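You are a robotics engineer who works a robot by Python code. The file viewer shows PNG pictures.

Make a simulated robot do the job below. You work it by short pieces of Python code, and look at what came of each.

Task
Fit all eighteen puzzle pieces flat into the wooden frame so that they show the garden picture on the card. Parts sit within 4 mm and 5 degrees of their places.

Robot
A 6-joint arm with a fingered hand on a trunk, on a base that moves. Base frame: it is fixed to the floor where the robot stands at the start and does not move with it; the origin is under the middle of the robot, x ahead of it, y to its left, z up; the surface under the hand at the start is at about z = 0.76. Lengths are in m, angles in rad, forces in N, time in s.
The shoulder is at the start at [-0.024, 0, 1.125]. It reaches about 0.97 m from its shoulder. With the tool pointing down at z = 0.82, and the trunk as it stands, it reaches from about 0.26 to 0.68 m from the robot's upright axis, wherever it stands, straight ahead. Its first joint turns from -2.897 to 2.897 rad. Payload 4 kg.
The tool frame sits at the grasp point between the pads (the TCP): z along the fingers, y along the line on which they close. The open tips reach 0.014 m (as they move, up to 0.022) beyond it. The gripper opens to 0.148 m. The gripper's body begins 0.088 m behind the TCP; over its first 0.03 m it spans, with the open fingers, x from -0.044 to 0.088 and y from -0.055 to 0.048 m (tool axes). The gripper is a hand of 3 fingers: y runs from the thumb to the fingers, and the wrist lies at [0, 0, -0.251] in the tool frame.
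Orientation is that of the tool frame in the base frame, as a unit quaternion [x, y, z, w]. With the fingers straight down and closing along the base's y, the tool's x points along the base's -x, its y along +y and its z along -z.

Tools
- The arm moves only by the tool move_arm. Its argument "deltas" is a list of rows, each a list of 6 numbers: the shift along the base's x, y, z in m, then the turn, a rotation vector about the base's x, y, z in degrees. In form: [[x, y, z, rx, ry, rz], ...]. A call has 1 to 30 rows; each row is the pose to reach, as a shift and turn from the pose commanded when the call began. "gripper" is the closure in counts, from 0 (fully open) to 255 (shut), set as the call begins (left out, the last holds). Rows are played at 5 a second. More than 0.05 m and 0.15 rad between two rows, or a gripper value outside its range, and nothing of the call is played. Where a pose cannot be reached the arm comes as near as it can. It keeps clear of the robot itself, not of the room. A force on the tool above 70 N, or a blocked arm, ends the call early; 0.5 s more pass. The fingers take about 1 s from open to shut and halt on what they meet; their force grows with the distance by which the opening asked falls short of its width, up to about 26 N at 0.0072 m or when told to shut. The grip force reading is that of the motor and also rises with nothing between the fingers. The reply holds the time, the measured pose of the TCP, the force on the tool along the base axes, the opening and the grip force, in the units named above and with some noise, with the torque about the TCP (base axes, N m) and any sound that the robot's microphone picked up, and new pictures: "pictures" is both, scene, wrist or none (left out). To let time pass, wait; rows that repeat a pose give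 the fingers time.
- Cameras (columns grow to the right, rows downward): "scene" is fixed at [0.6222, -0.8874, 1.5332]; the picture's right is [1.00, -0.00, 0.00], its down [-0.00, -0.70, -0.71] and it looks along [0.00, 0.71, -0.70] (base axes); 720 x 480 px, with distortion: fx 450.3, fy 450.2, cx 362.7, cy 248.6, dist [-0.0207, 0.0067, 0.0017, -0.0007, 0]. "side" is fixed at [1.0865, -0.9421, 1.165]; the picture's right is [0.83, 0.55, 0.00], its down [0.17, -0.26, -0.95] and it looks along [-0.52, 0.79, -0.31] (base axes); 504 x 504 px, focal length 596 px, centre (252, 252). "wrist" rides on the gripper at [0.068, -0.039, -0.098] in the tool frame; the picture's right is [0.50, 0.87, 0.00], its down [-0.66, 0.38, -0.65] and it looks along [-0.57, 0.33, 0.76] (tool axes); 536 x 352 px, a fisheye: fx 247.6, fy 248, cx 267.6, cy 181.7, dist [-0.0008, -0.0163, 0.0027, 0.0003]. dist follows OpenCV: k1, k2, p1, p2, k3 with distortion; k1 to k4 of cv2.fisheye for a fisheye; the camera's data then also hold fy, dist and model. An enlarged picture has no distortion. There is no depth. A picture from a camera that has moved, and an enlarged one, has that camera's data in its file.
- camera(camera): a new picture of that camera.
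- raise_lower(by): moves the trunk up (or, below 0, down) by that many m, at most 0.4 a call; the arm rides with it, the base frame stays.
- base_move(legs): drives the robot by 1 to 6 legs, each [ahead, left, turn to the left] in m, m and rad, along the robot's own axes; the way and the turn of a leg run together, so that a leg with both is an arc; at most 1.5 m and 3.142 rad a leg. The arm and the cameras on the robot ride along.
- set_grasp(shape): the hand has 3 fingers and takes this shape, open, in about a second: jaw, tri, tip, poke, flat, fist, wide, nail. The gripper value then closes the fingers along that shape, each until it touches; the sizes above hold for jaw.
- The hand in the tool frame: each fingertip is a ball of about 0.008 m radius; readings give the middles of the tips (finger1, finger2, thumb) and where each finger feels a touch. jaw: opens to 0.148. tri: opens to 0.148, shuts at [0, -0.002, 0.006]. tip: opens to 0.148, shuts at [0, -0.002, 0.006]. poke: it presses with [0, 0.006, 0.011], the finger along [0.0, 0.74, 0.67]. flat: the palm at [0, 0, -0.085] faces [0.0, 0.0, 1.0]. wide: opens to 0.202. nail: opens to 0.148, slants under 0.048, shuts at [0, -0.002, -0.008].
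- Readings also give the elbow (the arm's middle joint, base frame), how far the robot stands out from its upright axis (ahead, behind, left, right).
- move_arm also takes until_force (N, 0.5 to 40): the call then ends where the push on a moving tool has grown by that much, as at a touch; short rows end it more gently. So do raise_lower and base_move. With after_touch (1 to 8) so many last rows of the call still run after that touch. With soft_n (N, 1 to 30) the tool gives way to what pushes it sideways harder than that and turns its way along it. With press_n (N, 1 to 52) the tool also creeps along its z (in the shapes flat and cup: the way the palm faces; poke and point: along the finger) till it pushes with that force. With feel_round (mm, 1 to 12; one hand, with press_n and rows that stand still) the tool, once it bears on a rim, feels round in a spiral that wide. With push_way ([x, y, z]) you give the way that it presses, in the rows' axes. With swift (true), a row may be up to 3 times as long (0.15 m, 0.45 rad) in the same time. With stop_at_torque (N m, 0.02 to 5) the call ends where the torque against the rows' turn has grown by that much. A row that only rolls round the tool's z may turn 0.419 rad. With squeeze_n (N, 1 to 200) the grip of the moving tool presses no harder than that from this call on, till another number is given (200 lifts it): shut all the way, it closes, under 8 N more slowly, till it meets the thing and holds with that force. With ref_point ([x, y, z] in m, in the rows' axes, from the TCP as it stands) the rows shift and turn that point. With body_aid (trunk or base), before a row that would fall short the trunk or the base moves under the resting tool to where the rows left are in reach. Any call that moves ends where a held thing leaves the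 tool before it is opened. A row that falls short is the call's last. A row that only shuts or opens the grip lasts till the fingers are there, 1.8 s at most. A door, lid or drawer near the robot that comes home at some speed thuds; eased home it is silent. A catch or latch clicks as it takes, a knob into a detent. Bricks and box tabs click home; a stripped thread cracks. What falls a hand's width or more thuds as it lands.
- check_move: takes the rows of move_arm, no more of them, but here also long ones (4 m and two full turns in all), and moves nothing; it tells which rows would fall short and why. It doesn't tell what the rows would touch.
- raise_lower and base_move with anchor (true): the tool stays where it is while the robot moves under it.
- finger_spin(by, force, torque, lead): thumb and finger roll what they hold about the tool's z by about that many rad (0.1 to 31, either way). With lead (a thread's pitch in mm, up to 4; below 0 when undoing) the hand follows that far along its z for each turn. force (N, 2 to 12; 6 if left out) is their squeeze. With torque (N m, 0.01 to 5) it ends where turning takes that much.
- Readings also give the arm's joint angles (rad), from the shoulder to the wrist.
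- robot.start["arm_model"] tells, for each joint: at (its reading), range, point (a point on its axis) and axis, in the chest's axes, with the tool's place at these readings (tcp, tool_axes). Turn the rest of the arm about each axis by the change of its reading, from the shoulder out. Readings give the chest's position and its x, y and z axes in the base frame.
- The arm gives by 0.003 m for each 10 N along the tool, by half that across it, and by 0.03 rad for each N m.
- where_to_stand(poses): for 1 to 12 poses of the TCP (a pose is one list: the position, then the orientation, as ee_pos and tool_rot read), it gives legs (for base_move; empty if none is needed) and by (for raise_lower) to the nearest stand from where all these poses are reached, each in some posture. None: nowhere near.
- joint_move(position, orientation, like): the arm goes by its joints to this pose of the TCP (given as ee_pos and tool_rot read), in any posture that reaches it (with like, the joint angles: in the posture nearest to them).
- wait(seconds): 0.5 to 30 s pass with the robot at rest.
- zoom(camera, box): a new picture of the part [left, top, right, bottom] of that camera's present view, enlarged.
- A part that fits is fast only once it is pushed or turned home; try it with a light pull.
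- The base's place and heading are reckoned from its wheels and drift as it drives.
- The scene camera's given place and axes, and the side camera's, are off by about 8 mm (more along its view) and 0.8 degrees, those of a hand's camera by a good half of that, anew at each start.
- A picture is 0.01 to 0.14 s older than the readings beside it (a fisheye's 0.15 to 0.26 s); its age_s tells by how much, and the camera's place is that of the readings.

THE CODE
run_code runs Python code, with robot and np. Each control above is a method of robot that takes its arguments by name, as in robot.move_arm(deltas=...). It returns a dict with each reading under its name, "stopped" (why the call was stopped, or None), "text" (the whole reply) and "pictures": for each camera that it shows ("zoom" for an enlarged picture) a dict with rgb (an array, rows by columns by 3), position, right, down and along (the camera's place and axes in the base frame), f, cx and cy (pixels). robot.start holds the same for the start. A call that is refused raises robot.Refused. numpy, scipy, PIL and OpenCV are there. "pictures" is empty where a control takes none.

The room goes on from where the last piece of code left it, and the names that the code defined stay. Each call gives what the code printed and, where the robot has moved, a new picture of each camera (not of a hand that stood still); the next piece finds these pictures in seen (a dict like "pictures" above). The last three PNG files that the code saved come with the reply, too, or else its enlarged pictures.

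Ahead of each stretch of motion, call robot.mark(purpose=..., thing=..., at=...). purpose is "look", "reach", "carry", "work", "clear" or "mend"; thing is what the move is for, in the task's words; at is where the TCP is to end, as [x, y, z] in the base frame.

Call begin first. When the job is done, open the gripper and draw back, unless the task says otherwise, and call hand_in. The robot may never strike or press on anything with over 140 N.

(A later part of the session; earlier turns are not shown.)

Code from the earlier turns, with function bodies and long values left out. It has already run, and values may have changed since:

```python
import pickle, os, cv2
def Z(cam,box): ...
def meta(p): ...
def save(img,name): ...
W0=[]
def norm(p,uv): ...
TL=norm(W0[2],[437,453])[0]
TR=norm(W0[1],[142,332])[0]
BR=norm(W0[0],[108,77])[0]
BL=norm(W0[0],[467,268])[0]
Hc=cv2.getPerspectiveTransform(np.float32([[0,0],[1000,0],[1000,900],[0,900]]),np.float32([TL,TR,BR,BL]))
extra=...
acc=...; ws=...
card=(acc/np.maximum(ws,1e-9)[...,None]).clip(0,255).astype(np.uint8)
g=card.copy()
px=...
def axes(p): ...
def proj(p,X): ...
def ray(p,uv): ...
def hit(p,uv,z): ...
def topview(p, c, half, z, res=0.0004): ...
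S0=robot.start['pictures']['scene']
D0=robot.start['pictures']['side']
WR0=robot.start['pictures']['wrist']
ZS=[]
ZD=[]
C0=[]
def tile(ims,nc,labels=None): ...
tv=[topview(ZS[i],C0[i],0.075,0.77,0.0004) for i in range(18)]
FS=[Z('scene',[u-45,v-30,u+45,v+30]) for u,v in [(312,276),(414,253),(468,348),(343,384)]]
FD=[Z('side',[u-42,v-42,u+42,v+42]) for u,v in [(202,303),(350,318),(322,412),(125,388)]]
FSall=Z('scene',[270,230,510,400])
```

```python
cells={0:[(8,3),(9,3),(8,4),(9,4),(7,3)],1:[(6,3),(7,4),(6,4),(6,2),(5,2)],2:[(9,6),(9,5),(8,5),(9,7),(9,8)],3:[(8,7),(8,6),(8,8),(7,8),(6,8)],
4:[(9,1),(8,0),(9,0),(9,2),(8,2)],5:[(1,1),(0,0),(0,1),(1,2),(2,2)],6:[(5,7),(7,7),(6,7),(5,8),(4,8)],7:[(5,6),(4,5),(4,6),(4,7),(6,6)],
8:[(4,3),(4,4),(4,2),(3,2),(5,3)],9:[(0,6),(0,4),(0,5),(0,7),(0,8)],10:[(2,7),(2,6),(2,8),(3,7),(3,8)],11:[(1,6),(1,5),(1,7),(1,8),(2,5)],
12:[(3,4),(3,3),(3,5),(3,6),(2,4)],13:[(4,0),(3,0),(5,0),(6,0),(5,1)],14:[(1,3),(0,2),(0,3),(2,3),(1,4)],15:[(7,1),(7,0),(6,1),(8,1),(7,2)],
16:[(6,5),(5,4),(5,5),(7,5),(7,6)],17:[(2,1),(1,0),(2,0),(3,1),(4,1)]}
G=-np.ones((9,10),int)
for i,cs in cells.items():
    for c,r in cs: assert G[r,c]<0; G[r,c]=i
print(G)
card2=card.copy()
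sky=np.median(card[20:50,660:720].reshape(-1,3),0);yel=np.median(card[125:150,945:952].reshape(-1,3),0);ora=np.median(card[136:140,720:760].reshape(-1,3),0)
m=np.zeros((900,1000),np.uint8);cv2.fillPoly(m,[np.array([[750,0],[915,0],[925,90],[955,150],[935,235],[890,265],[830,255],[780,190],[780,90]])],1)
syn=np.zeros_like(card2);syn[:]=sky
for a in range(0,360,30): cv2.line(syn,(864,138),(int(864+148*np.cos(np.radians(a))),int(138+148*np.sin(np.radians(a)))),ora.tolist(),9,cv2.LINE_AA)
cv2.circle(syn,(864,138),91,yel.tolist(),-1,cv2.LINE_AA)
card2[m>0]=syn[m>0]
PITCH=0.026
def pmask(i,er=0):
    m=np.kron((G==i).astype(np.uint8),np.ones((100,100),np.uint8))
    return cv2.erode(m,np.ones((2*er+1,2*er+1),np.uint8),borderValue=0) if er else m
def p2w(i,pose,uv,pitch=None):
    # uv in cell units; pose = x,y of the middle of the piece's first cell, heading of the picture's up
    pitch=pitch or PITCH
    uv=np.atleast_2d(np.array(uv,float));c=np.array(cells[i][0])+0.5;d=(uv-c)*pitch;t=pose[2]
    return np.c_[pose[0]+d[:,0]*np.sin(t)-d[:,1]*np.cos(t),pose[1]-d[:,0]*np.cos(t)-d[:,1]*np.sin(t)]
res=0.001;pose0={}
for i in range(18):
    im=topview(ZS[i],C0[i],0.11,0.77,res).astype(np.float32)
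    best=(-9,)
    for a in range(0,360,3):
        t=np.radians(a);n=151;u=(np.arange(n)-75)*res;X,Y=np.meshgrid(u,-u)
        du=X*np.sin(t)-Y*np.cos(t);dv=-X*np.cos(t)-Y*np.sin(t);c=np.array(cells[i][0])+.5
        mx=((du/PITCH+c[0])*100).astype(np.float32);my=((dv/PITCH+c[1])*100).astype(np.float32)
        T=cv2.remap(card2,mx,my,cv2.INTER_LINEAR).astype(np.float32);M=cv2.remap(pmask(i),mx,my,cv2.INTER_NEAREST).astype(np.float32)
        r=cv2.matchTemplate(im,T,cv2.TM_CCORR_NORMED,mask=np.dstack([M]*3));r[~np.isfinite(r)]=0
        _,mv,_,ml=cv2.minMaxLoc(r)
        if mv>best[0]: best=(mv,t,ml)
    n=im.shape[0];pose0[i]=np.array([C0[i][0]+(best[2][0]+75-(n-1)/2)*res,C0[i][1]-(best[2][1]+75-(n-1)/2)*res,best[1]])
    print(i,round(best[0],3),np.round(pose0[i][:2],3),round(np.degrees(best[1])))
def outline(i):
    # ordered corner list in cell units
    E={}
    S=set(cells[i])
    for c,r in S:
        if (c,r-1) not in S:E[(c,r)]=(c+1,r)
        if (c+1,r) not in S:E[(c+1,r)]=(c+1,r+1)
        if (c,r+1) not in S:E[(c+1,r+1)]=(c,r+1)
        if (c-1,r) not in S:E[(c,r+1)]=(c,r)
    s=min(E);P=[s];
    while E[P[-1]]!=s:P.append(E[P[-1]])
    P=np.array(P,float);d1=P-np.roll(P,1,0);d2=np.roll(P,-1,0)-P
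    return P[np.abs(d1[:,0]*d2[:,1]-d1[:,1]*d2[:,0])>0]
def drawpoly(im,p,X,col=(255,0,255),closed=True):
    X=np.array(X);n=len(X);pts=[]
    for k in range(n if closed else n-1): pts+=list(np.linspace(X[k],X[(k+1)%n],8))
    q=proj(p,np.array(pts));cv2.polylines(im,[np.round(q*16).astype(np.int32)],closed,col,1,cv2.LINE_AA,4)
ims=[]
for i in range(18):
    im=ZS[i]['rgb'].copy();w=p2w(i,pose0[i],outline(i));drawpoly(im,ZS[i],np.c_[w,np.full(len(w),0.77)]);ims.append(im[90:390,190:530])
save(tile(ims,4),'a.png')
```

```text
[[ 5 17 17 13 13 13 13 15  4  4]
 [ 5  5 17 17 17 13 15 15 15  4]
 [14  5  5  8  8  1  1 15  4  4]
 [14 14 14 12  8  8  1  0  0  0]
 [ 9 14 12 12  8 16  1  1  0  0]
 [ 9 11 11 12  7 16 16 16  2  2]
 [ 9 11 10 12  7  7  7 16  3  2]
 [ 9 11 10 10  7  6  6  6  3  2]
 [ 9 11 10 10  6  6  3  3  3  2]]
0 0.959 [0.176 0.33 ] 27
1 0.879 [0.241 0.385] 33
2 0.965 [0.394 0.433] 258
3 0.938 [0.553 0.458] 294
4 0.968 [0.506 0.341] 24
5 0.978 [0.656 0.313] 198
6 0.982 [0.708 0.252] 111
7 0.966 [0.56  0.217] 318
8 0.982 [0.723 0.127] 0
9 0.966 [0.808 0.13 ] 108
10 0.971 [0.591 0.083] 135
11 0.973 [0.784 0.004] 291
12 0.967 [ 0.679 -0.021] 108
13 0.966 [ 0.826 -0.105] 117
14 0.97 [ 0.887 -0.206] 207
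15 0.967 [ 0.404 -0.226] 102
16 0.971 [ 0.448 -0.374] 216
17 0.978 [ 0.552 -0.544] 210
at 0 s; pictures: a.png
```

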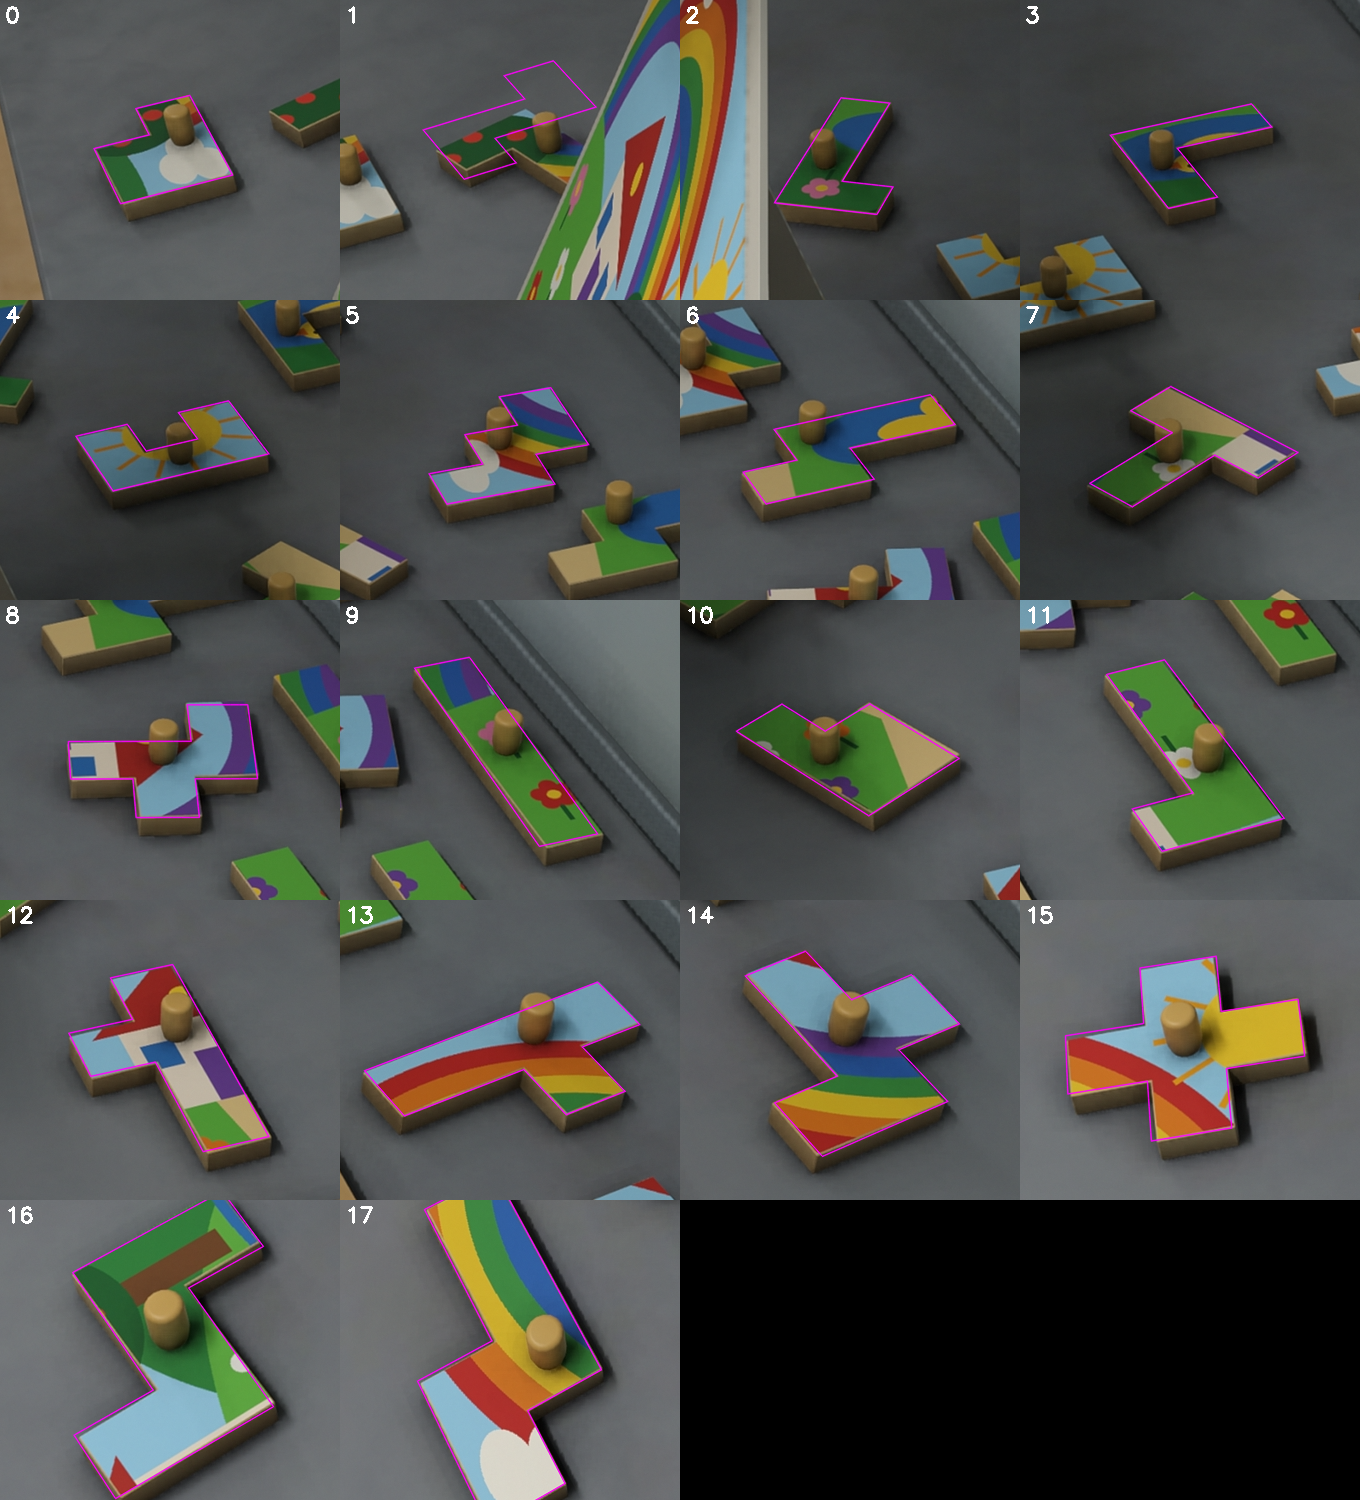

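```python
cells[13]=[(5,0),(4,0),(3,0),(6,0),(5,1)]
t=pose0[13][2];pose0[13][:2]+=PITCH*np.array([np.sin(t),-np.cos(t)])
pose0[1]=np.array([0.264,0.357,np.radians(317)])
a=Z('scene',[285,385,345,425+40]);b=Z('side',[12,360,96,444])
print(a['rgb'].shape,a['f'],b['f'])
save(cv2.resize(ZS[17]['rgb'][60:420,200:520],None,fx=3,fy=3,interpolation=cv2.INTER_CUBIC),'a.png')
save(cv2.resize(b['rgb'],None,fx=2.2,fy=2.2,interpolation=cv2.INTER_CUBIC),'b.png')
b=Z('wrist',[80,0,140,50]);print(meta(b));save(cv2.resize(b['rgb'],None,fx=2,fy=2,interpolation=cv2.INTER_CUBIC),'c.png')
```

```text
(482, 720, 3) 2696.4 3573.3
{'position': array([0.2709, 0.0283, 1.1933]), 'right': array([-4.991e-01,  8.666e-01,  6.000e-04]), 'down': array([0.6553, 0.377 , 0.6546]), 'along': array([ 0.567 ,  0.3271, -0.756 ]), 'f': 785.4, 'cx': 1039.0, 'cy': 1029.5, 'age_s': 0.178}
at 0 s; pictures: a.png, b.png, c.png
```

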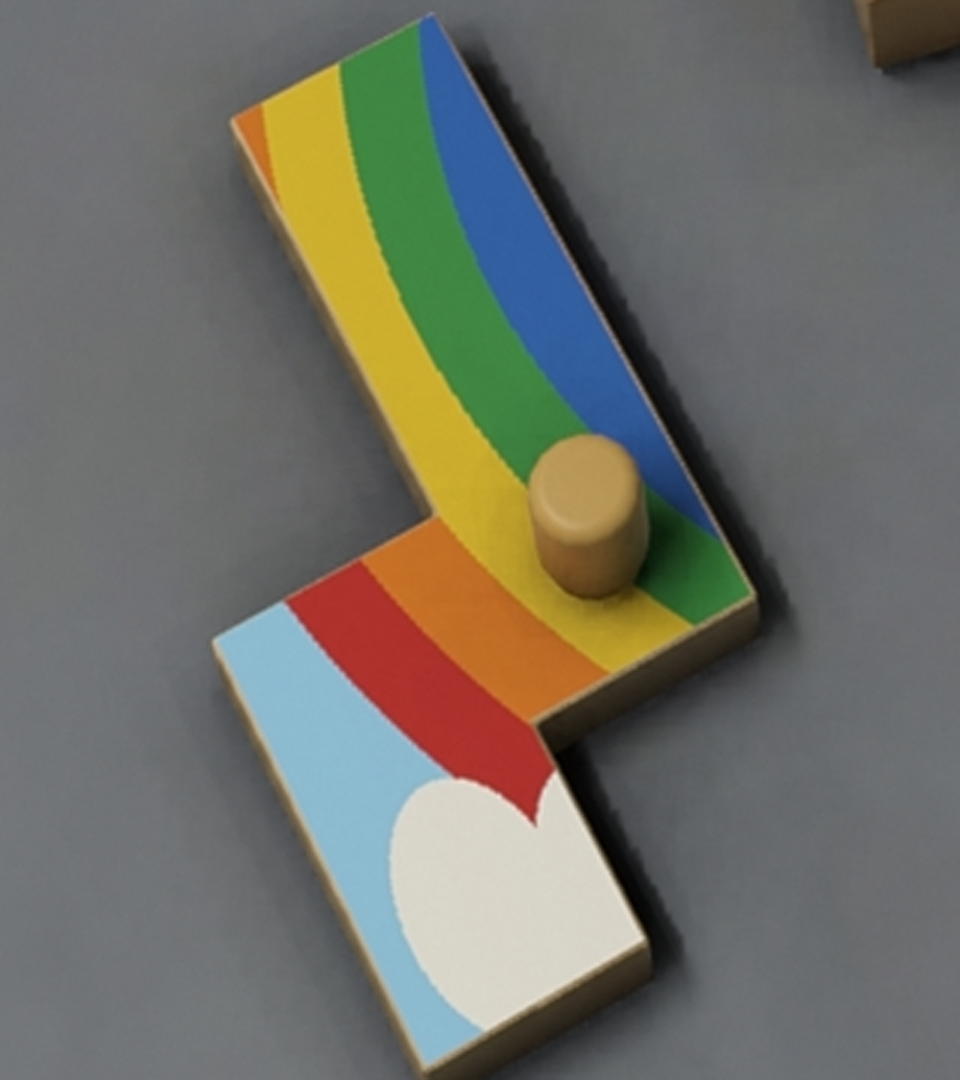

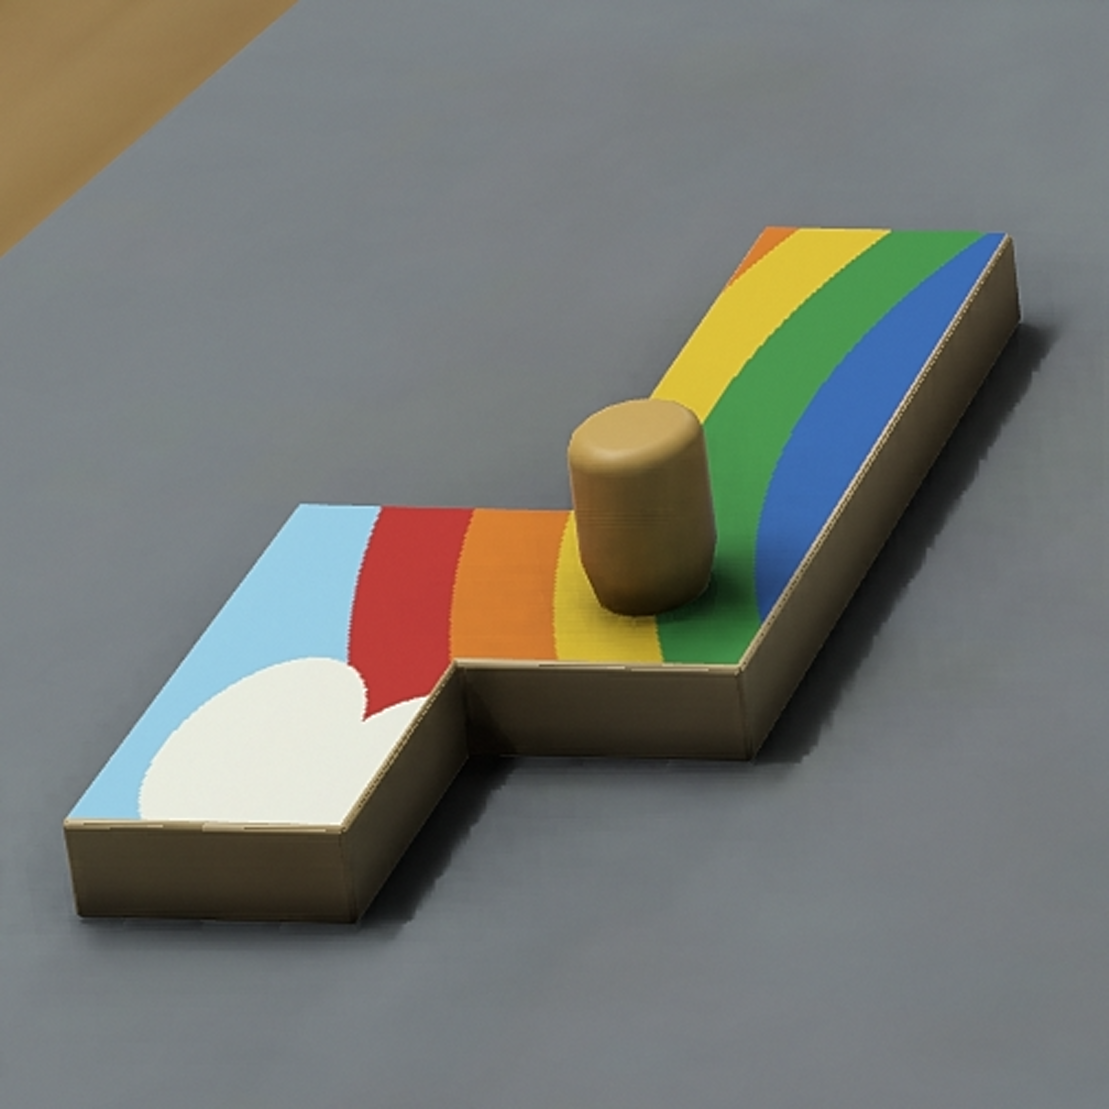

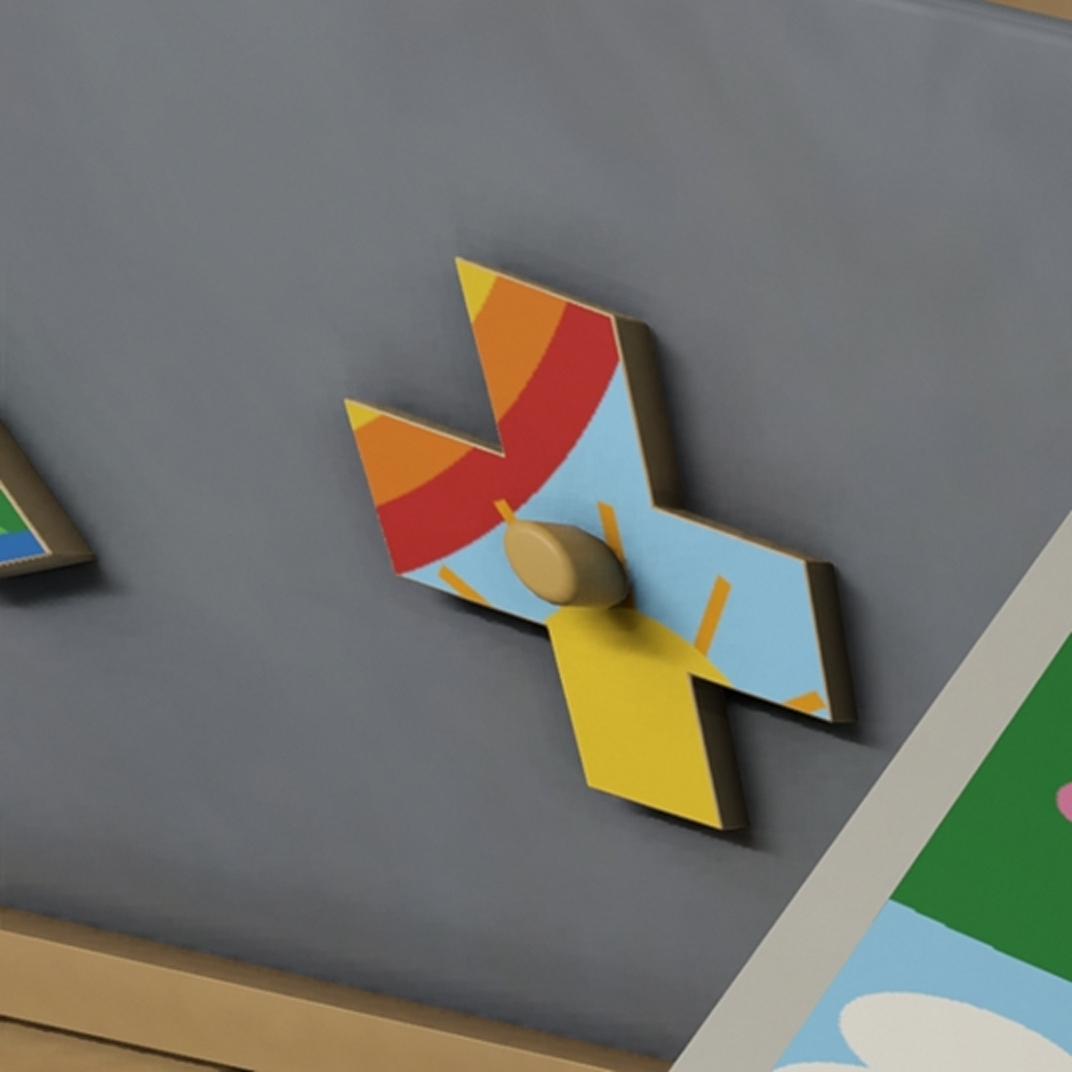

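```python
from scipy.spatial.transform import Rotation as Rot
from scipy.optimize import least_squares
from scipy.ndimage import map_coordinates, gaussian_filter
np.set_printoptions(precision=4,suppress=True,linewidth=160)
for k in range(4):
    r=robot.camera(camera='wrist'); print({a:b for a,b in r.items() if a not in('pictures',)} if k==0 else '', r['pictures']['wrist']['position'],r['pictures']['wrist']['along'])
def rv(v): return Rot.from_rotvec(v).as_matrix()
def corr(p,d):
    A=axes(p);q=dict(p);q['position']=p['position']+A@d[:3];A=A@rv(d[3:6]);q['right'],q['down'],q['along']=A.T;return q
def esamp(i,step=0.0015,skip=0.002):
    # samples on the outline: cell-unit offsets from the first cell's middle, outward normals
    P=outline(i)-(np.array(cells[i][0])+.5);U=[];N=[]
    for a,b in zip(P,np.roll(P,-1,0)):
        L=np.linalg.norm(b-a);t=(b-a)/L;n=np.array([t[1],-t[0]])
        for s in np.arange(skip/PITCH,L-skip/PITCH+1e-6,step/PITCH):U.append(a+t*s);N.append(n)
    return np.array(U),np.array(N)
ES={i:esamp(i) for i in range(18)}
def loc2w(pose,d):
    t=pose[2];return np.c_[pose[0]+d[:,0]*np.sin(t)-d[:,1]*np.cos(t),pose[1]-d[:,0]*np.cos(t)-d[:,1]*np.sin(t)]
def dir2w(pose,d): return loc2w([0,0,pose[2]],d)
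def blur(p,s=0.7):
    if 'b' not in p: p['b']=cv2.GaussianBlur(p['rgb'].astype(np.float32),(0,0),s)
    return p['b']
def measure(p,X,N,rng,thr=5.0):
    # X: points, N: outward normals in the plane; finds the colour step nearest along the picture's normal
    im=blur(p);T=np.c_[-N[:,1],N[:,0],np.zeros(len(N))] if N.shape[1]==2 else N
    q=proj(p,X);t=proj(p,X+T*1e-4)-q;t/=np.linalg.norm(t,axis=1)[:,None];n=np.c_[t[:,1],-t[:,0]]
    s=np.arange(-rng-1,rng+1.01,0.25);prof=0
    for o in(-1.2,0,1.2):
        Q=q[:,None]+s[None,:,None]*n[:,None]+o*t[:,None]
        prof=prof+cv2.remap(im,Q[...,0].astype(np.float32),Q[...,1].astype(np.float32),cv2.INTER_CUBIC)/3
    g=np.linalg.norm(prof[:,4:]-prof[:,:-4],axis=2);s2=s[2:-2]
    gw=g*np.exp(-0.5*(s2/(rng*1.0))**2)[None]
    pk=np.zeros_like(g,bool);pk[:,1:-1]=(g[:,1:-1]>=g[:,:-2])&(g[:,1:-1]>=g[:,2:])
    k=np.argmax(gw*pk,1).clip(1,len(s2)-2);a=np.arange(len(k))
    y0,y1,y2=g[a,k-1],g[a,k],g[a,k+1];off=s2[k]+0.25*np.clip(0.5*(y0-y2)/np.minimum(y0-2*y1+y2,-1e-6),-1,1)
    h,w=im.shape[:2];ok=pk[a,k]&(y1>thr)&(q[:,0]>rng+3)&(q[:,0]<w-rng-4)&(q[:,1]>rng+3)&(q[:,1]<h-rng-4)
    return q+off[:,None]*n,n,ok
def seg_dist(A,B,C,D):
    # distance between the rays/segments A-B (many) and one segment C-D
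    ss=np.linspace(0,1,7);out=np.full(len(A),9.)
    for s in ss:
        P=C+(D-C)*s;u=B-A;t=np.clip(((P-A)*u).sum(1)/(u*u).sum(1),0,1);out=np.minimum(out,np.linalg.norm(A+u*t[:,None]-P,axis=1))
    return out
def knob_free(p,X,kx,z):
    return seg_dist(X,np.tile(p['position'],(len(X),1)),np.r_[kx[:2],z+0.003],np.r_[kx[:2],z+0.015])>0.008
def fit_piece(i,pose,pics,z,inset=0.0006,pitch=None,rngs=(10,6,3,2),freez=False):
    pitch=pitch or PITCH;U,N=ES[i];L=U*pitch-N*inset;x=np.r_[pose[:3],z]
    for rng in rngs:
        M=[]
        for p in pics:
            X=np.c_[loc2w(x,L),np.full(len(L),x[3])];q,n,ok=measure(p,X,dir2w(x,N),rng);ok&=knob_free(p,X,x,x[3]);M.append((p,q[ok],n[ok],L[ok]))
        def f(y):
            return np.concatenate([((proj(p,np.c_[loc2w(y,l),np.full(len(l),y[3])])-q)*n).sum(1) for p,q,n,l in M]+[[(y[3]-z)*(1 if freez else 1e5)]])
        s=least_squares(f,x,loss='cauchy',f_scale=max(0.5,rng/5),x_scale=[1e-3,1e-3,0.02,1e-3]);x=s.x
    return x,np.median(np.abs(s.fun)),len(s.fun)
P1={}
for i in range(18):
    x,e,n=fit_piece(i,pose0[i],[ZS[i]],0.77);P1[i]=x;print(i,x,round(np.degrees(x[2]),2),round(e,2),n)
```

```text
{'stopped': None, 'text': 'taken', 'taken': ''} [0.2709 0.0283 1.1933] [ 0.567   0.3271 -0.756 ]
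 [0.2709 0.0283 1.1933] [ 0.567   0.3271 -0.756 ]
 [0.2709 0.0283 1.1933] [ 0.567   0.3271 -0.756 ]
 [0.2709 0.0283 1.1933] [ 0.567   0.3271 -0.756 ]
0 [0.177  0.3299 0.4842 0.77  ] 27.74 0.18 156
1 [0.2655 0.3573 5.4923 0.77  ] 314.69 0.44 128
2 [0.395  0.4339 4.4937 0.77  ] 257.47 0.27 175
3 [0.5533 0.4585 5.1108 0.77  ] 292.83 0.19 189
4 [0.5066 0.3404 0.4292 0.77  ] 24.59 0.6 163
5 [0.6563 0.3121 3.4596 0.77  ] 198.22 0.43 152
6 [0.7086 0.2505 1.9278 0.77  ] 110.46 0.52 164
7 [0.5588 0.2171 5.554  0.77  ] 318.22 0.4 178
8 [0.7242 0.1275 0.0252 0.77  ] 1.44 0.64 171
9 [0.81   0.1283 1.91   0.77  ] 109.44 0.09 169
10 [0.592  0.0835 2.3983 0.77  ] 137.41 0.39 149
11 [0.7835 0.0027 5.0838 0.77  ] 291.28 0.18 166
12 [ 0.6794 -0.0225  1.9027  0.77  ] 109.02 0.29 164
13 [ 0.8495 -0.0929  2.0428  0.77  ] 117.04 0.41 165
14 [ 0.887  -0.2058  3.6012  0.77  ] 206.33 0.61 169
15 [ 0.404  -0.226   1.8122  0.77  ] 103.83 0.57 181
16 [ 0.4485 -0.3733  3.7972  0.77  ] 217.57 0.26 183
17 [ 0.5523 -0.5444  3.6656  0.77  ] 210.02 0.57 184
at 0 s; pictures: none, as the robot has not moved
```

```python
fs_o=[(297,213),(377,191),(411,252),(325,281)];fs_i=[(373,244),(343,244),(310,211),(379,190)]
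fd_o=[(229,217),(294,230),(275,283),(178,228)];fd_i=[(265,248),(218,249),(200,217),(293,197)]
# frame corner order: near-left, far-left, far-right, near-right ; local (u right, v down)
sg=np.array([[-1,1],[-1,-1],[1,-1],[1,1]])
def fcorn(F,w,h): return np.c_[loc2w(F,sg*[w/2,h/2]),np.full(4,F[3])]
def f(y):
    F=y[:4];w,h,b=y[4:7];ds,dd=y[7:13],y[13:19];r=[]
    I=fcorn(F,w,h);O=fcorn(F,w+2*b,h+2*b)
    for k in range(4):
        r+=list((proj(corr(FS[k],ds),[O[k],I[k]])-[fs_o[k],fs_i[k]]).ravel())
        r+=list((proj(corr(FD[k],dd),[O[k],I[k]])-[fd_o[k],fd_i[k]]).ravel())
    sig=np.array([.005,.005,.008,.008,.008,.008])
    return np.r_[r,ds/sig,dd/sig,(F[3]-0.775)/0.0005]
s=least_squares(f,np.r_[0.67,-0.31,0.3,0.775,0.264,0.238,0.02,np.zeros(12)],x_scale=0.01);print(s.x,np.abs(s.fun).max())
FR=s.x[:4].copy();FW,FH,FB=s.x[4:7];dS=s.x[7:13].copy();dD=s.x[13:19].copy()
def zoom_at(cam,base,X,hw,d=np.zeros(6),asp=1.0):
    q=proj(corr(base,d),X)[0];H,Wd=base['rgb'].shape[:2];hh=hw*asp
    u=np.clip(q[0],hw,Wd-hw);v=np.clip(q[1],hh,H-hh)
    return Z(cam,[round(u-hw),round(v-hh),round(u+hw),round(v+hh)])
ZW={i:zoom_at('wrist',WR0,np.r_[P1[i][:2],0.77],32) for i in(0,1,2,15,16)}
ims=[]
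for i in ZW:
    im=ZW[i]['rgb'].copy();w=p2w(i,P1[i],outline(i));drawpoly(im,ZW[i],np.c_[w,np.full(len(w),0.77)]);ims.append(im)
save(tile(ims,3,list(ZW)),'a.png')
```

```text
[ 0.6568 -0.3008  0.2988  0.775   0.2638  0.2372  0.018  -0.0017  0.0016  0.0029 -0.001  -0.0067  0.0075  0.0016 -0.0013 -0.003   0.0009 -0.0022  0.0072] 0.9577670472447153
at 0 s; pictures: a.png
```

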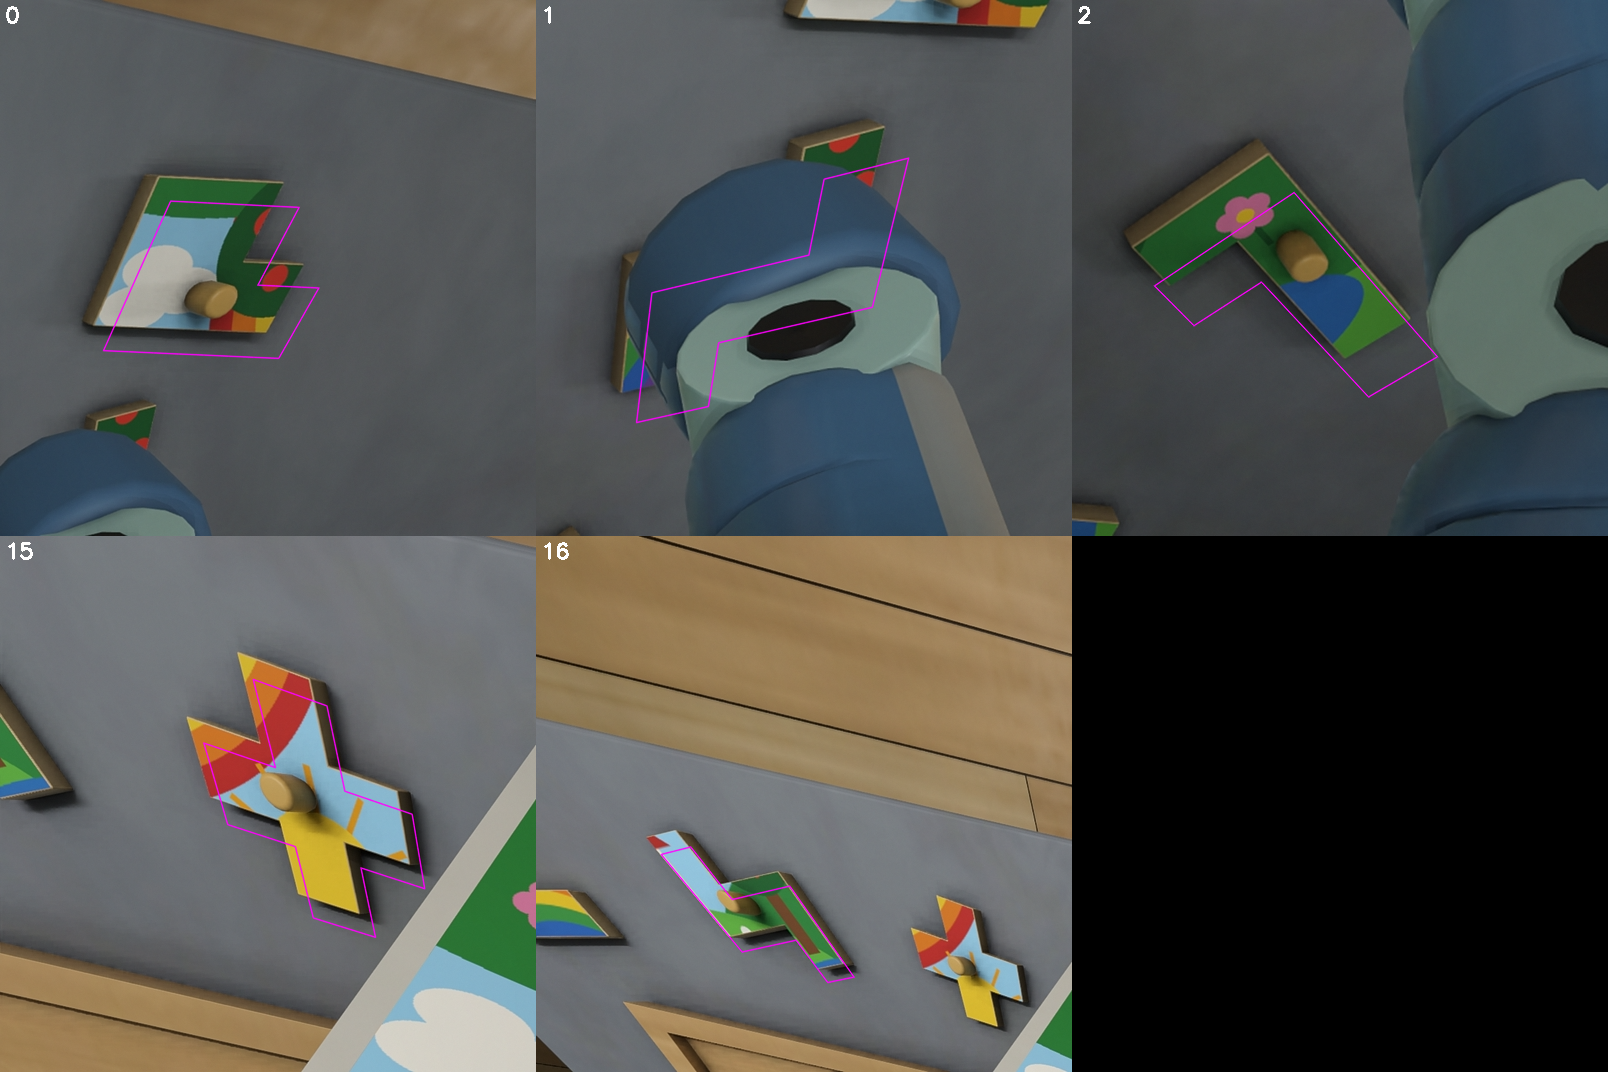

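```python
def render(p,i,pose,z,tex=None):
    tex=card2 if tex is None else tex
    h,w=p['rgb'].shape[:2];c=np.array(cells[i][0])+.5
    src=np.array([c+[-1,-1],c+[1,-1],c+[1,1],c+[-1,1]]);q=proj(p,np.c_[p2w(i,pose,src),np.full(4,z)])
    H=cv2.getPerspectiveTransform(np.float32(src*100-.5),np.float32(q))
    return cv2.warpPerspective(tex,H,(w,h)),cv2.warpPerspective(pmask(i),H,(w,h),flags=cv2.INTER_NEAREST)
def coarse(p,i,pose,z,R=60):
    T,M=render(p,i,pose,z);ys,xs=np.nonzero(M);y0,y1,x0,x1=ys.min(),ys.max()+1,xs.min(),xs.max()+1
    im=cv2.copyMakeBorder(p['rgb'],R,R,R,R,cv2.BORDER_REPLICATE)[y0:y1+2*R,x0:x1+2*R].astype(np.float32)
    r=cv2.matchTemplate(im,T[y0:y1,x0:x1].astype(np.float32),cv2.TM_CCORR_NORMED,mask=np.dstack([M[y0:y1,x0:x1]]*3).astype(np.float32));r[~np.isfinite(r)]=0
    _,mv,_,ml=cv2.minMaxLoc(r);q=proj(p,np.r_[pose[:2],z])[0]+[ml[0]-R,ml[1]-R]
    return np.r_[hit(p,q,z)[0,:2],pose[2]],mv
ZT=0.769
obs=[] # (camera name, picture, piece, measured points, normals, U, N)
def collect(name,p,pc,i,pose,z,inset,pitch,rng=2.5):
    U,N=ES[i];L=U*pitch-N*inset;X=np.c_[loc2w(pose,L),np.full(len(L),z)]
    q,n,ok=measure(pc,X,dir2w(pose,N),rng);ok&=knob_free(pc,X,pose,z)
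    return (name,p,i,q[ok],n[ok],U[ok],N[ok])
dW=np.zeros(6);dd={'S':dS,'D':dD,'W':dW}
views=[('S',ZS[i],i) for i in range(18)]+[('D',ZD[i],i) for i in range(2,18)]+[('W',ZW[i],i) for i in(0,2,15,16)]
for name,p,i in views:
    blur(p);pc=corr(p,dd[name]);x,mv=coarse(pc,i,P1[i],ZT) if i!=1 else (P1[1],0)
    x,e,n=fit_piece(i,x,[pc],ZT,rngs=(8,5,3,2) if i!=1 else (14,8,5,3,2))
    print(name,i,round(mv,3),x[:2],round(np.degrees(x[2]),2),round(e,2),n)
    obs.append(collect(name,p,pc,i,x,ZT,0.0006,PITCH))
```

```text
S 0 0.96 [0.1673 0.3325] 27.63 0.2 155
S 1 0 [0.2564 0.3586] 314.15 0.32 127
S 2 0.966 [0.3866 0.4325] 257.25 0.34 175
S 3 0.939 [0.5448 0.4541] 292.73 0.16 188
S 4 0.967 [0.4977 0.3371] 23.53 0.6 168
S 5 0.979 [0.6471 0.3065] 198.2 0.35 162
S 6 0.984 [0.6994 0.2448] 109.56 0.47 181
S 7 0.967 [0.5498 0.2136] 317.92 0.29 178
S 8 0.986 [0.7144 0.1228] 2.0 0.4 176
S 9 0.97 [0.7999 0.1221] 109.29 0.26 169
S 10 0.971 [0.583  0.0801] 136.82 0.24 150
S 11 0.971 [ 0.7734 -0.0022] 291.01 0.44 181
S 12 0.971 [ 0.6697 -0.0254] 109.05 0.27 179
S 13 0.967 [ 0.839  -0.0986] 116.91 0.53 175
S 14 0.971 [ 0.876  -0.2104] 205.85 0.42 179
S 15 0.968 [ 0.3952 -0.2261] 103.46 0.51 181
S 16 0.975 [ 0.4395 -0.3736] 217.34 0.35 187
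S 17 0.979 [ 0.5432 -0.5448] 210.05 0.53 191
D 2 0.957 [0.3893 0.4292] 257.44 0.22 179
D 3 0.931 [0.548  0.4504] 292.81 0.27 186
D 4 0.959 [0.5004 0.3353] 23.78 0.47 181
D 5 0.973 [0.6496 0.3041] 198.59 0.5 176
D 6 0.979 [0.7014 0.242 ] 109.96 0.41 182
D 7 0.964 [0.5533 0.2108] 317.63 0.28 160
D 8 0.982 [0.7165 0.121 ] 1.61 0.39 176
D 9 0.933 [0.8019 0.1195] 109.28 0.15 195
D 10 0.962 [0.5854 0.0777] 137.12 0.41 144
D 11 0.952 [ 0.7751 -0.004 ] 291.06 0.45 196
D 12 0.957 [ 0.672  -0.0289] 108.67 0.56 180
D 13 0.959 [ 0.8402 -0.1003] 116.73 0.3 180
D 14 0.944 [ 0.877  -0.2119] 205.58 0.27 167
D 15 0.948 [ 0.3981 -0.2286] 103.26 0.38 165
D 16 0.973 [ 0.4418 -0.3745] 217.12 0.36 173
D 17 0.962 [ 0.5453 -0.5452] 210.09 0.34 175
W 0 0.972 [0.1739 0.3178] 27.79 0.32 161
W 2 0.964 [0.3888 0.4154] 257.55 0.36 175
W 15 0.972 [ 0.3983 -0.2323] 103.34 0.49 181
W 16 0.975 [ 0.4433 -0.3801] 217.09 0.22 193
at 0 s; pictures: none, as the robot has not moved
```

```python
def fsamp(w,h,step=0.003):
    C=sg*[w/2,h/2];U=[];N=[];K=[]
    for k in range(4):
        a,b=sg[k].astype(float),sg[(k+1)%4].astype(float);t=(b-a)/2;n=np.array([t[1],-t[0]])
        for s in np.linspace(0.012,0.988,90):U.append((a+(b-a)*s)/2);N.append(n)
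    return np.array(U),np.array(N)
FU,FN=fsamp(FW,FH)
def fobs_collect(name,p,pc,F,w,h,b,rng=3):
    out=[]
    for outer in(0,1):
        L=FU*[w+2*b*outer,h+2*b*outer];X=np.c_[loc2w(F,L),np.full(len(L),F[3])]
        q,n,ok=measure(pc,X,dir2w(F,FN),rng,thr=4);out.append((name,p,outer,q[ok],n[ok],FU[ok]))
    return out
FSm=[Z('scene',[u-60,v-40,u+60,v+40]) for u,v in [(360,265),(441,300),(405,366),(327,330)]]
FDm=[Z('side',[u-45,v-45,u+45,v+45]) for u,v in [(276,310),(336,365),(223,400),(163,345)]]
fobs=[]
for name,L in(('S',FS+FSm),('D',FD+FDm)):
    for p in L: blur(p);fobs+=fobs_collect(name,p,corr(p,dd[name]),FR,FW,FH,FB)
def unpack(y):
    return dict(S=y[:6],D=y[6:12],W=y[12:18]),y[18:72].reshape(18,3),y[72],y[73],y[74:78],y[78:81]
def f(y):
    d,P,pitch,inset,F,(w,h,b)=unpack(y);r=[]
    for name,p,i,q,n,U,N in obs:
        X=np.c_[loc2w(P[i],U*pitch-N*inset),np.full(len(U),ZT)]
        r.append(((proj(corr(p,d[name]),X)-q)*n).sum(1)*(0.2 if name=='W' else 1))
    for name,p,outer,q,n,U in fobs:
        X=np.c_[loc2w(F,U*[w+2*b*outer,h+2*b*outer]),np.full(len(U),F[3])]
        r.append(((proj(corr(p,d[name]),X)-q)*n).sum(1))
    sig=np.array([.005,.005,.008,.008,.008,.008])
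    r+= [d['S']/sig*.5,d['D']/sig*.5,d['W']/sig*.9]
    return np.concatenate(r)
y=np.r_[dS,dD,dW,np.array([P1[i][:3]-[0.009,0.002,0] for i in range(18)]).ravel(),0.026,0.0006,FR,FW,FH,FB]
y=least_squares(f,y,x_scale=0.01,max_nfev=10).x
s=least_squares(f,y,x_scale=0.01,loss='soft_l1',f_scale=0.5,max_nfev=25);y=s.x
dd,PP,pitch,inset,FR,(FW,FH,FB)=unpack(y)
print(dd,pitch,inset,FR,FW,FH,FB,np.median(np.abs(s.fun)));print(np.c_[PP[:,:2],np.degrees(PP[:,2])])
```

```text
{'S': array([-0.0027,  0.0018,  0.0059, -0.0031, -0.0037,  0.007 ]), 'D': array([ 0.0026, -0.0025, -0.0023, -0.0009, -0.0036,  0.0074]), 'W': array([-0.0004,  0.0006, -0.0024, -0.0075,  0.0043,  0.006 ])} 0.02604394685919044 0.0005273331001839038 [ 0.6586 -0.3043  0.2986  0.7768] 0.26169160256119584 0.2360496670891259 0.01786275236059564 0.2974936625859503
[[  0.1741   0.3243  27.6603]
 [  0.2628   0.35   313.9636]
 [  0.3915   0.4237 257.2158]
 [  0.5488   0.4448 292.7848]
 [  0.5016   0.3296  23.47  ]
 [  0.6497   0.2999 198.3589]
 [  0.7014   0.2388 109.38  ]
 [  0.5531   0.2069 317.9552]
 [  0.7166   0.1175   1.7877]
 [  0.8014   0.1177 109.3539]
 [  0.5855   0.0752 136.8915]
 [  0.775   -0.0061 291.0498]
 [  0.672   -0.03   108.8962]
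 [  0.8402  -0.1019 116.8579]
 [  0.8768  -0.2128 205.847 ]
 [  0.3985  -0.2294 103.304 ]
 [  0.4422  -0.3754 217.0484]
 [  0.5453  -0.5454 210.0234]]
at 0 s; pictures: 077_zoom.png, 078_zoom.png, 079_zoom.png
```

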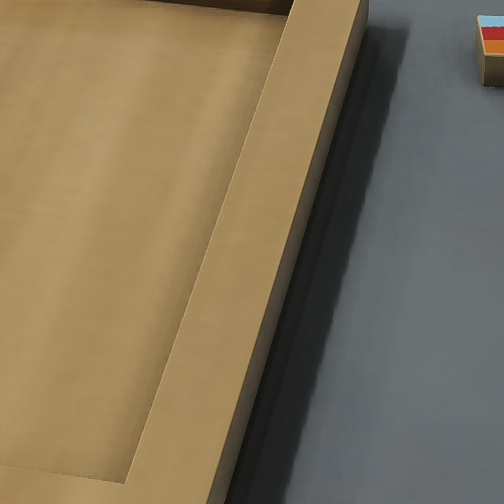

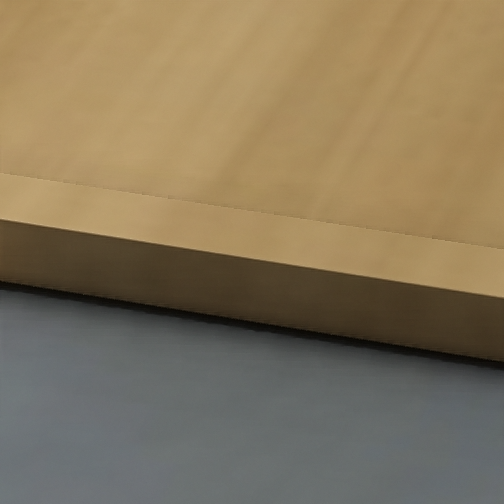

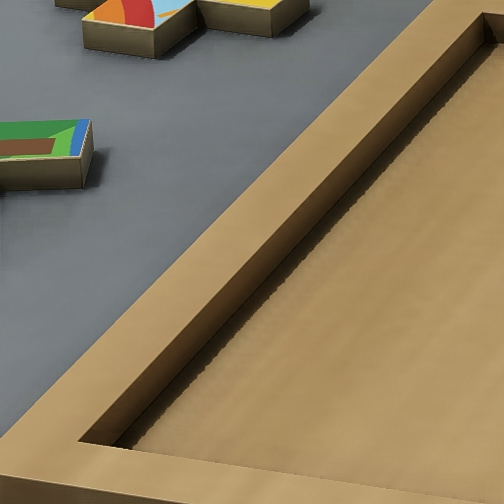

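```python
def inset_outline(i,inset,pitch=0.026):
    P=outline(i)-(np.array(cells[i][0])+.5);d1=P-np.roll(P,1,0);d2=np.roll(P,-1,0)-P
    d1/=np.linalg.norm(d1,axis=1)[:,None];d2/=np.linalg.norm(d2,axis=1)[:,None]
    return P*pitch-inset*(np.c_[d1[:,1],-d1[:,0]]+np.c_[d2[:,1],-d2[:,0]])
def up(p,k,box):
    q=dict(p);q.pop('b',None);x0,y0,x1,y1=box
    q['rgb']=cv2.resize(p['rgb'][y0:y1,x0:x1],None,fx=k,fy=k,interpolation=cv2.INTER_CUBIC);q['f']=p['f']*k;q['cx']=(p['cx']-x0+.5)*k-.5;q['cy']=(p['cy']-y0+.5)*k-.5;return q
b=zoom_at('side',D0,np.r_[PP[17][:2],0.769],42,dd['D']);pc=corr(b,dd['D'])
x,e,n=fit_piece(17,PP[17],[pc],ZT,inset=0.00053,rngs=(3,2));print(x,PP[17],e)
u=up(pc,4,[10,200,390,440]);im=u['rgb'].copy();w=loc2w(x,inset_outline(17,0.0004))
for z,col in((ZT,(255,0,255)),(ZT-0.0085,(0,255,255))): drawpoly(im,u,np.c_[w,np.full(len(w),z)],col)
for k in w: drawpoly(im,u,[np.r_[k,ZT],np.r_[k,ZT-0.0085]],(0,255,0),False)
a=np.linspace(0,2*np.pi,30)
for z in(ZT+0.003,ZT+0.016): drawpoly(im,u,np.c_[x[0]+0.006*np.cos(a),x[1]+0.006*np.sin(a),np.full(30,z)],(255,255,255))
save(im,'a.png')
ims=[]
for k in(0,3):
    u=up(corr(FD[k],dd['D']),2,[100,150,450,400]);im=u['rgb'].copy()
    for dz,col in((0,(255,0,255)),(-0.008,(0,255,0)),(-0.010,(0,255,255))):
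        drawpoly(im,u,fcorn(FR+[0,0,0,dz],FW,FH),col)
    for dz,col in((0,(255,0,255)),(-0.014,(0,255,0)),(-0.016,(0,255,255))):
        drawpoly(im,u,fcorn(FR+[0,0,0,dz],FW+2*FB,FH+2*FB),col)
    ims.append(im)
save(tile(ims,2),'b.png')
```

```text
[ 0.5454 -0.5453  3.6651  0.769 ] [ 0.5453 -0.5454  3.6656] 0.356950193168453
at 0 s; pictures: a.png, b.png
```

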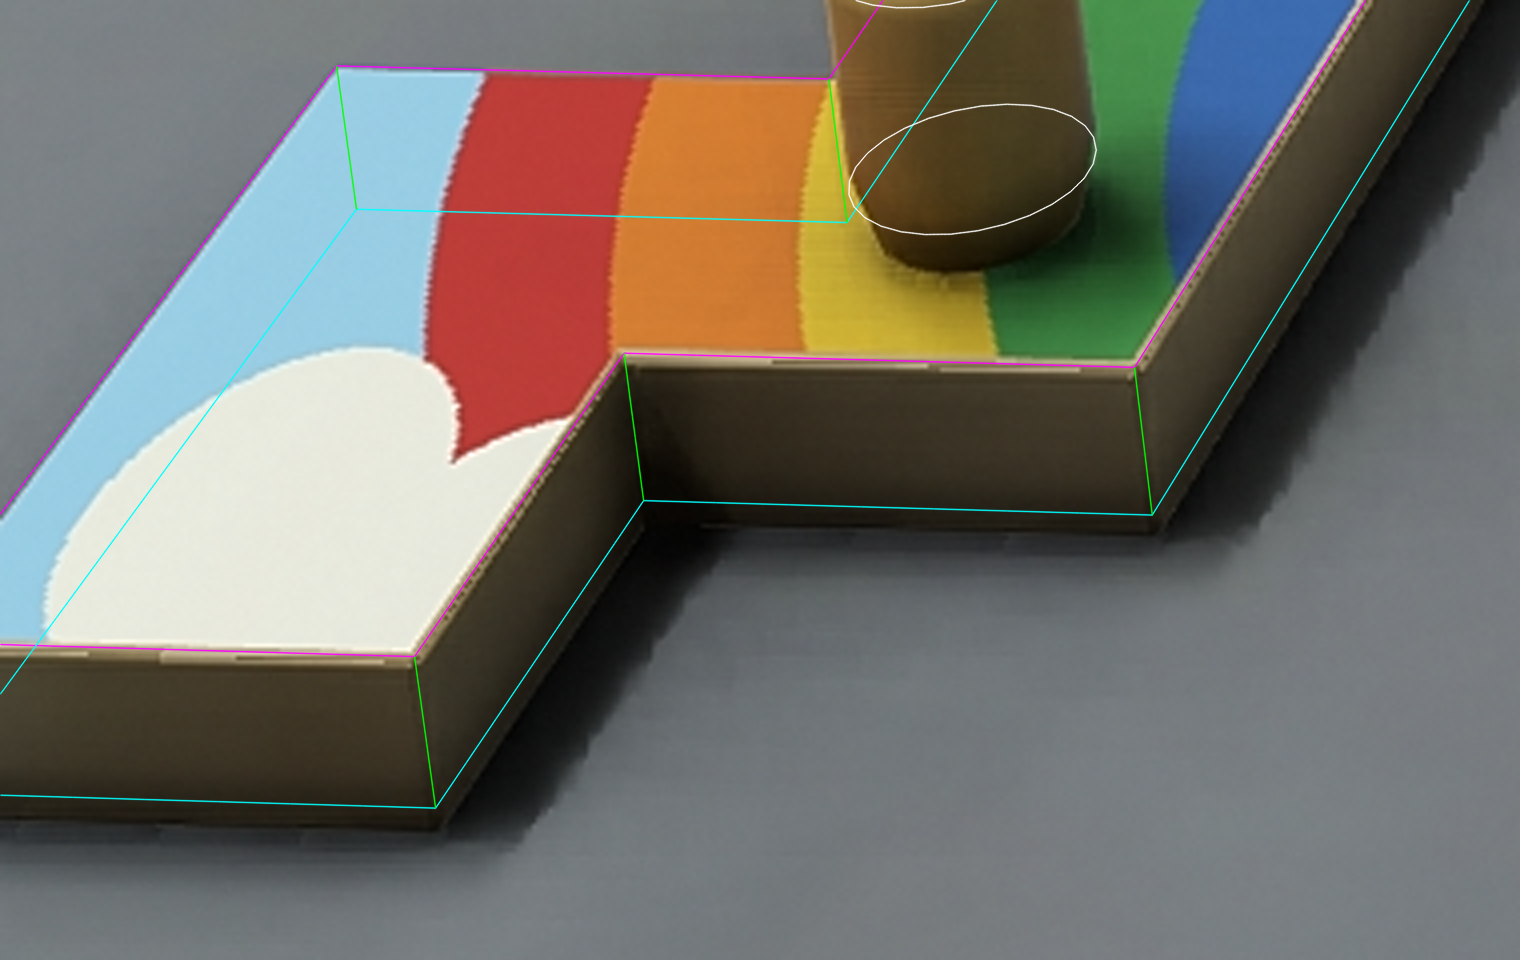

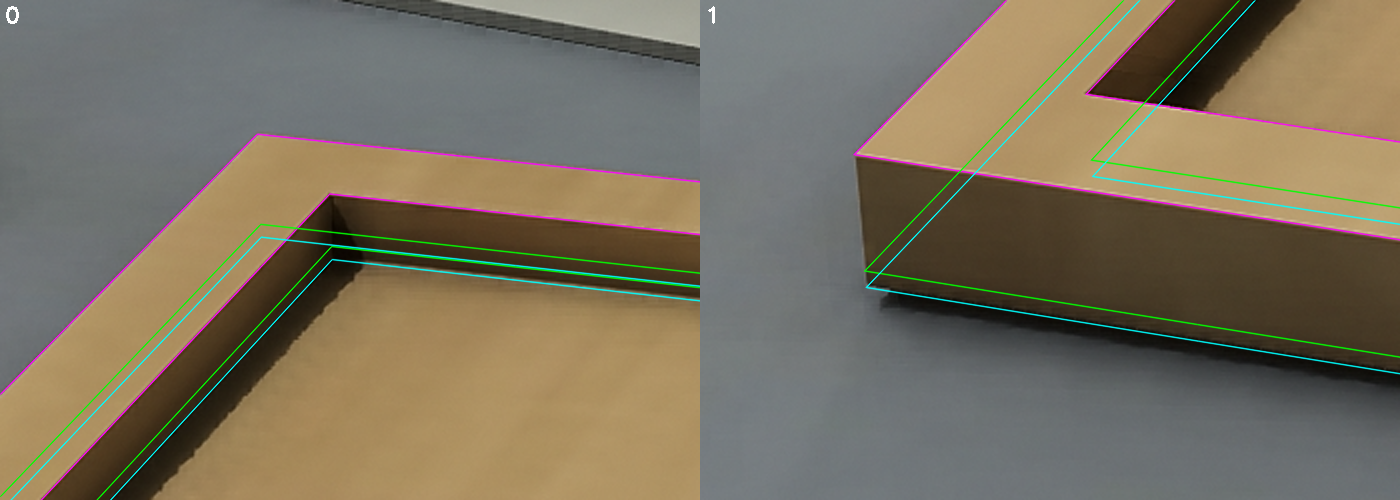

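```python
Sc=corr(S0,dd['S']);Dc=corr(D0,dd['D'])
a=Z('scene',[150,60,390,280]);b=Z('side',[130,100,330,300]);c=Z('scene',[0,0,360,480]);
ZE=(a,b);print(a['rgb'].shape,b['rgb'].shape)
save(cv2.resize(a['rgb'],None,fx=2,fy=2),'a.png');save(cv2.resize(b['rgb'],None,fx=2,fy=2),'b.png')
tvw=topview(Sc,(0.5,0.0),0.8,0.759,0.0016)
for k in np.arange(-0.2,1.3,0.1):
    u=int((k-0.5)/0.0016+500);cv2.line(tvw,(u,0),(u,1000),(255,255,0),1);cv2.putText(tvw,'%.1f'%k,(u+2,15),0,0.45,(255,255,0))
for k in np.arange(-0.7,0.8,0.1):
    u=int(-k/0.0016+500);cv2.line(tvw,(0,u),(1000,u),(255,255,0),1);cv2.putText(tvw,'%.1f'%k,(2,u-2),0,0.45,(255,255,0))
save(tvw,'c.png')
```

```text
(482, 720, 3) (504, 504, 3)
at 0 s; pictures: a.png, b.png, c.png
```

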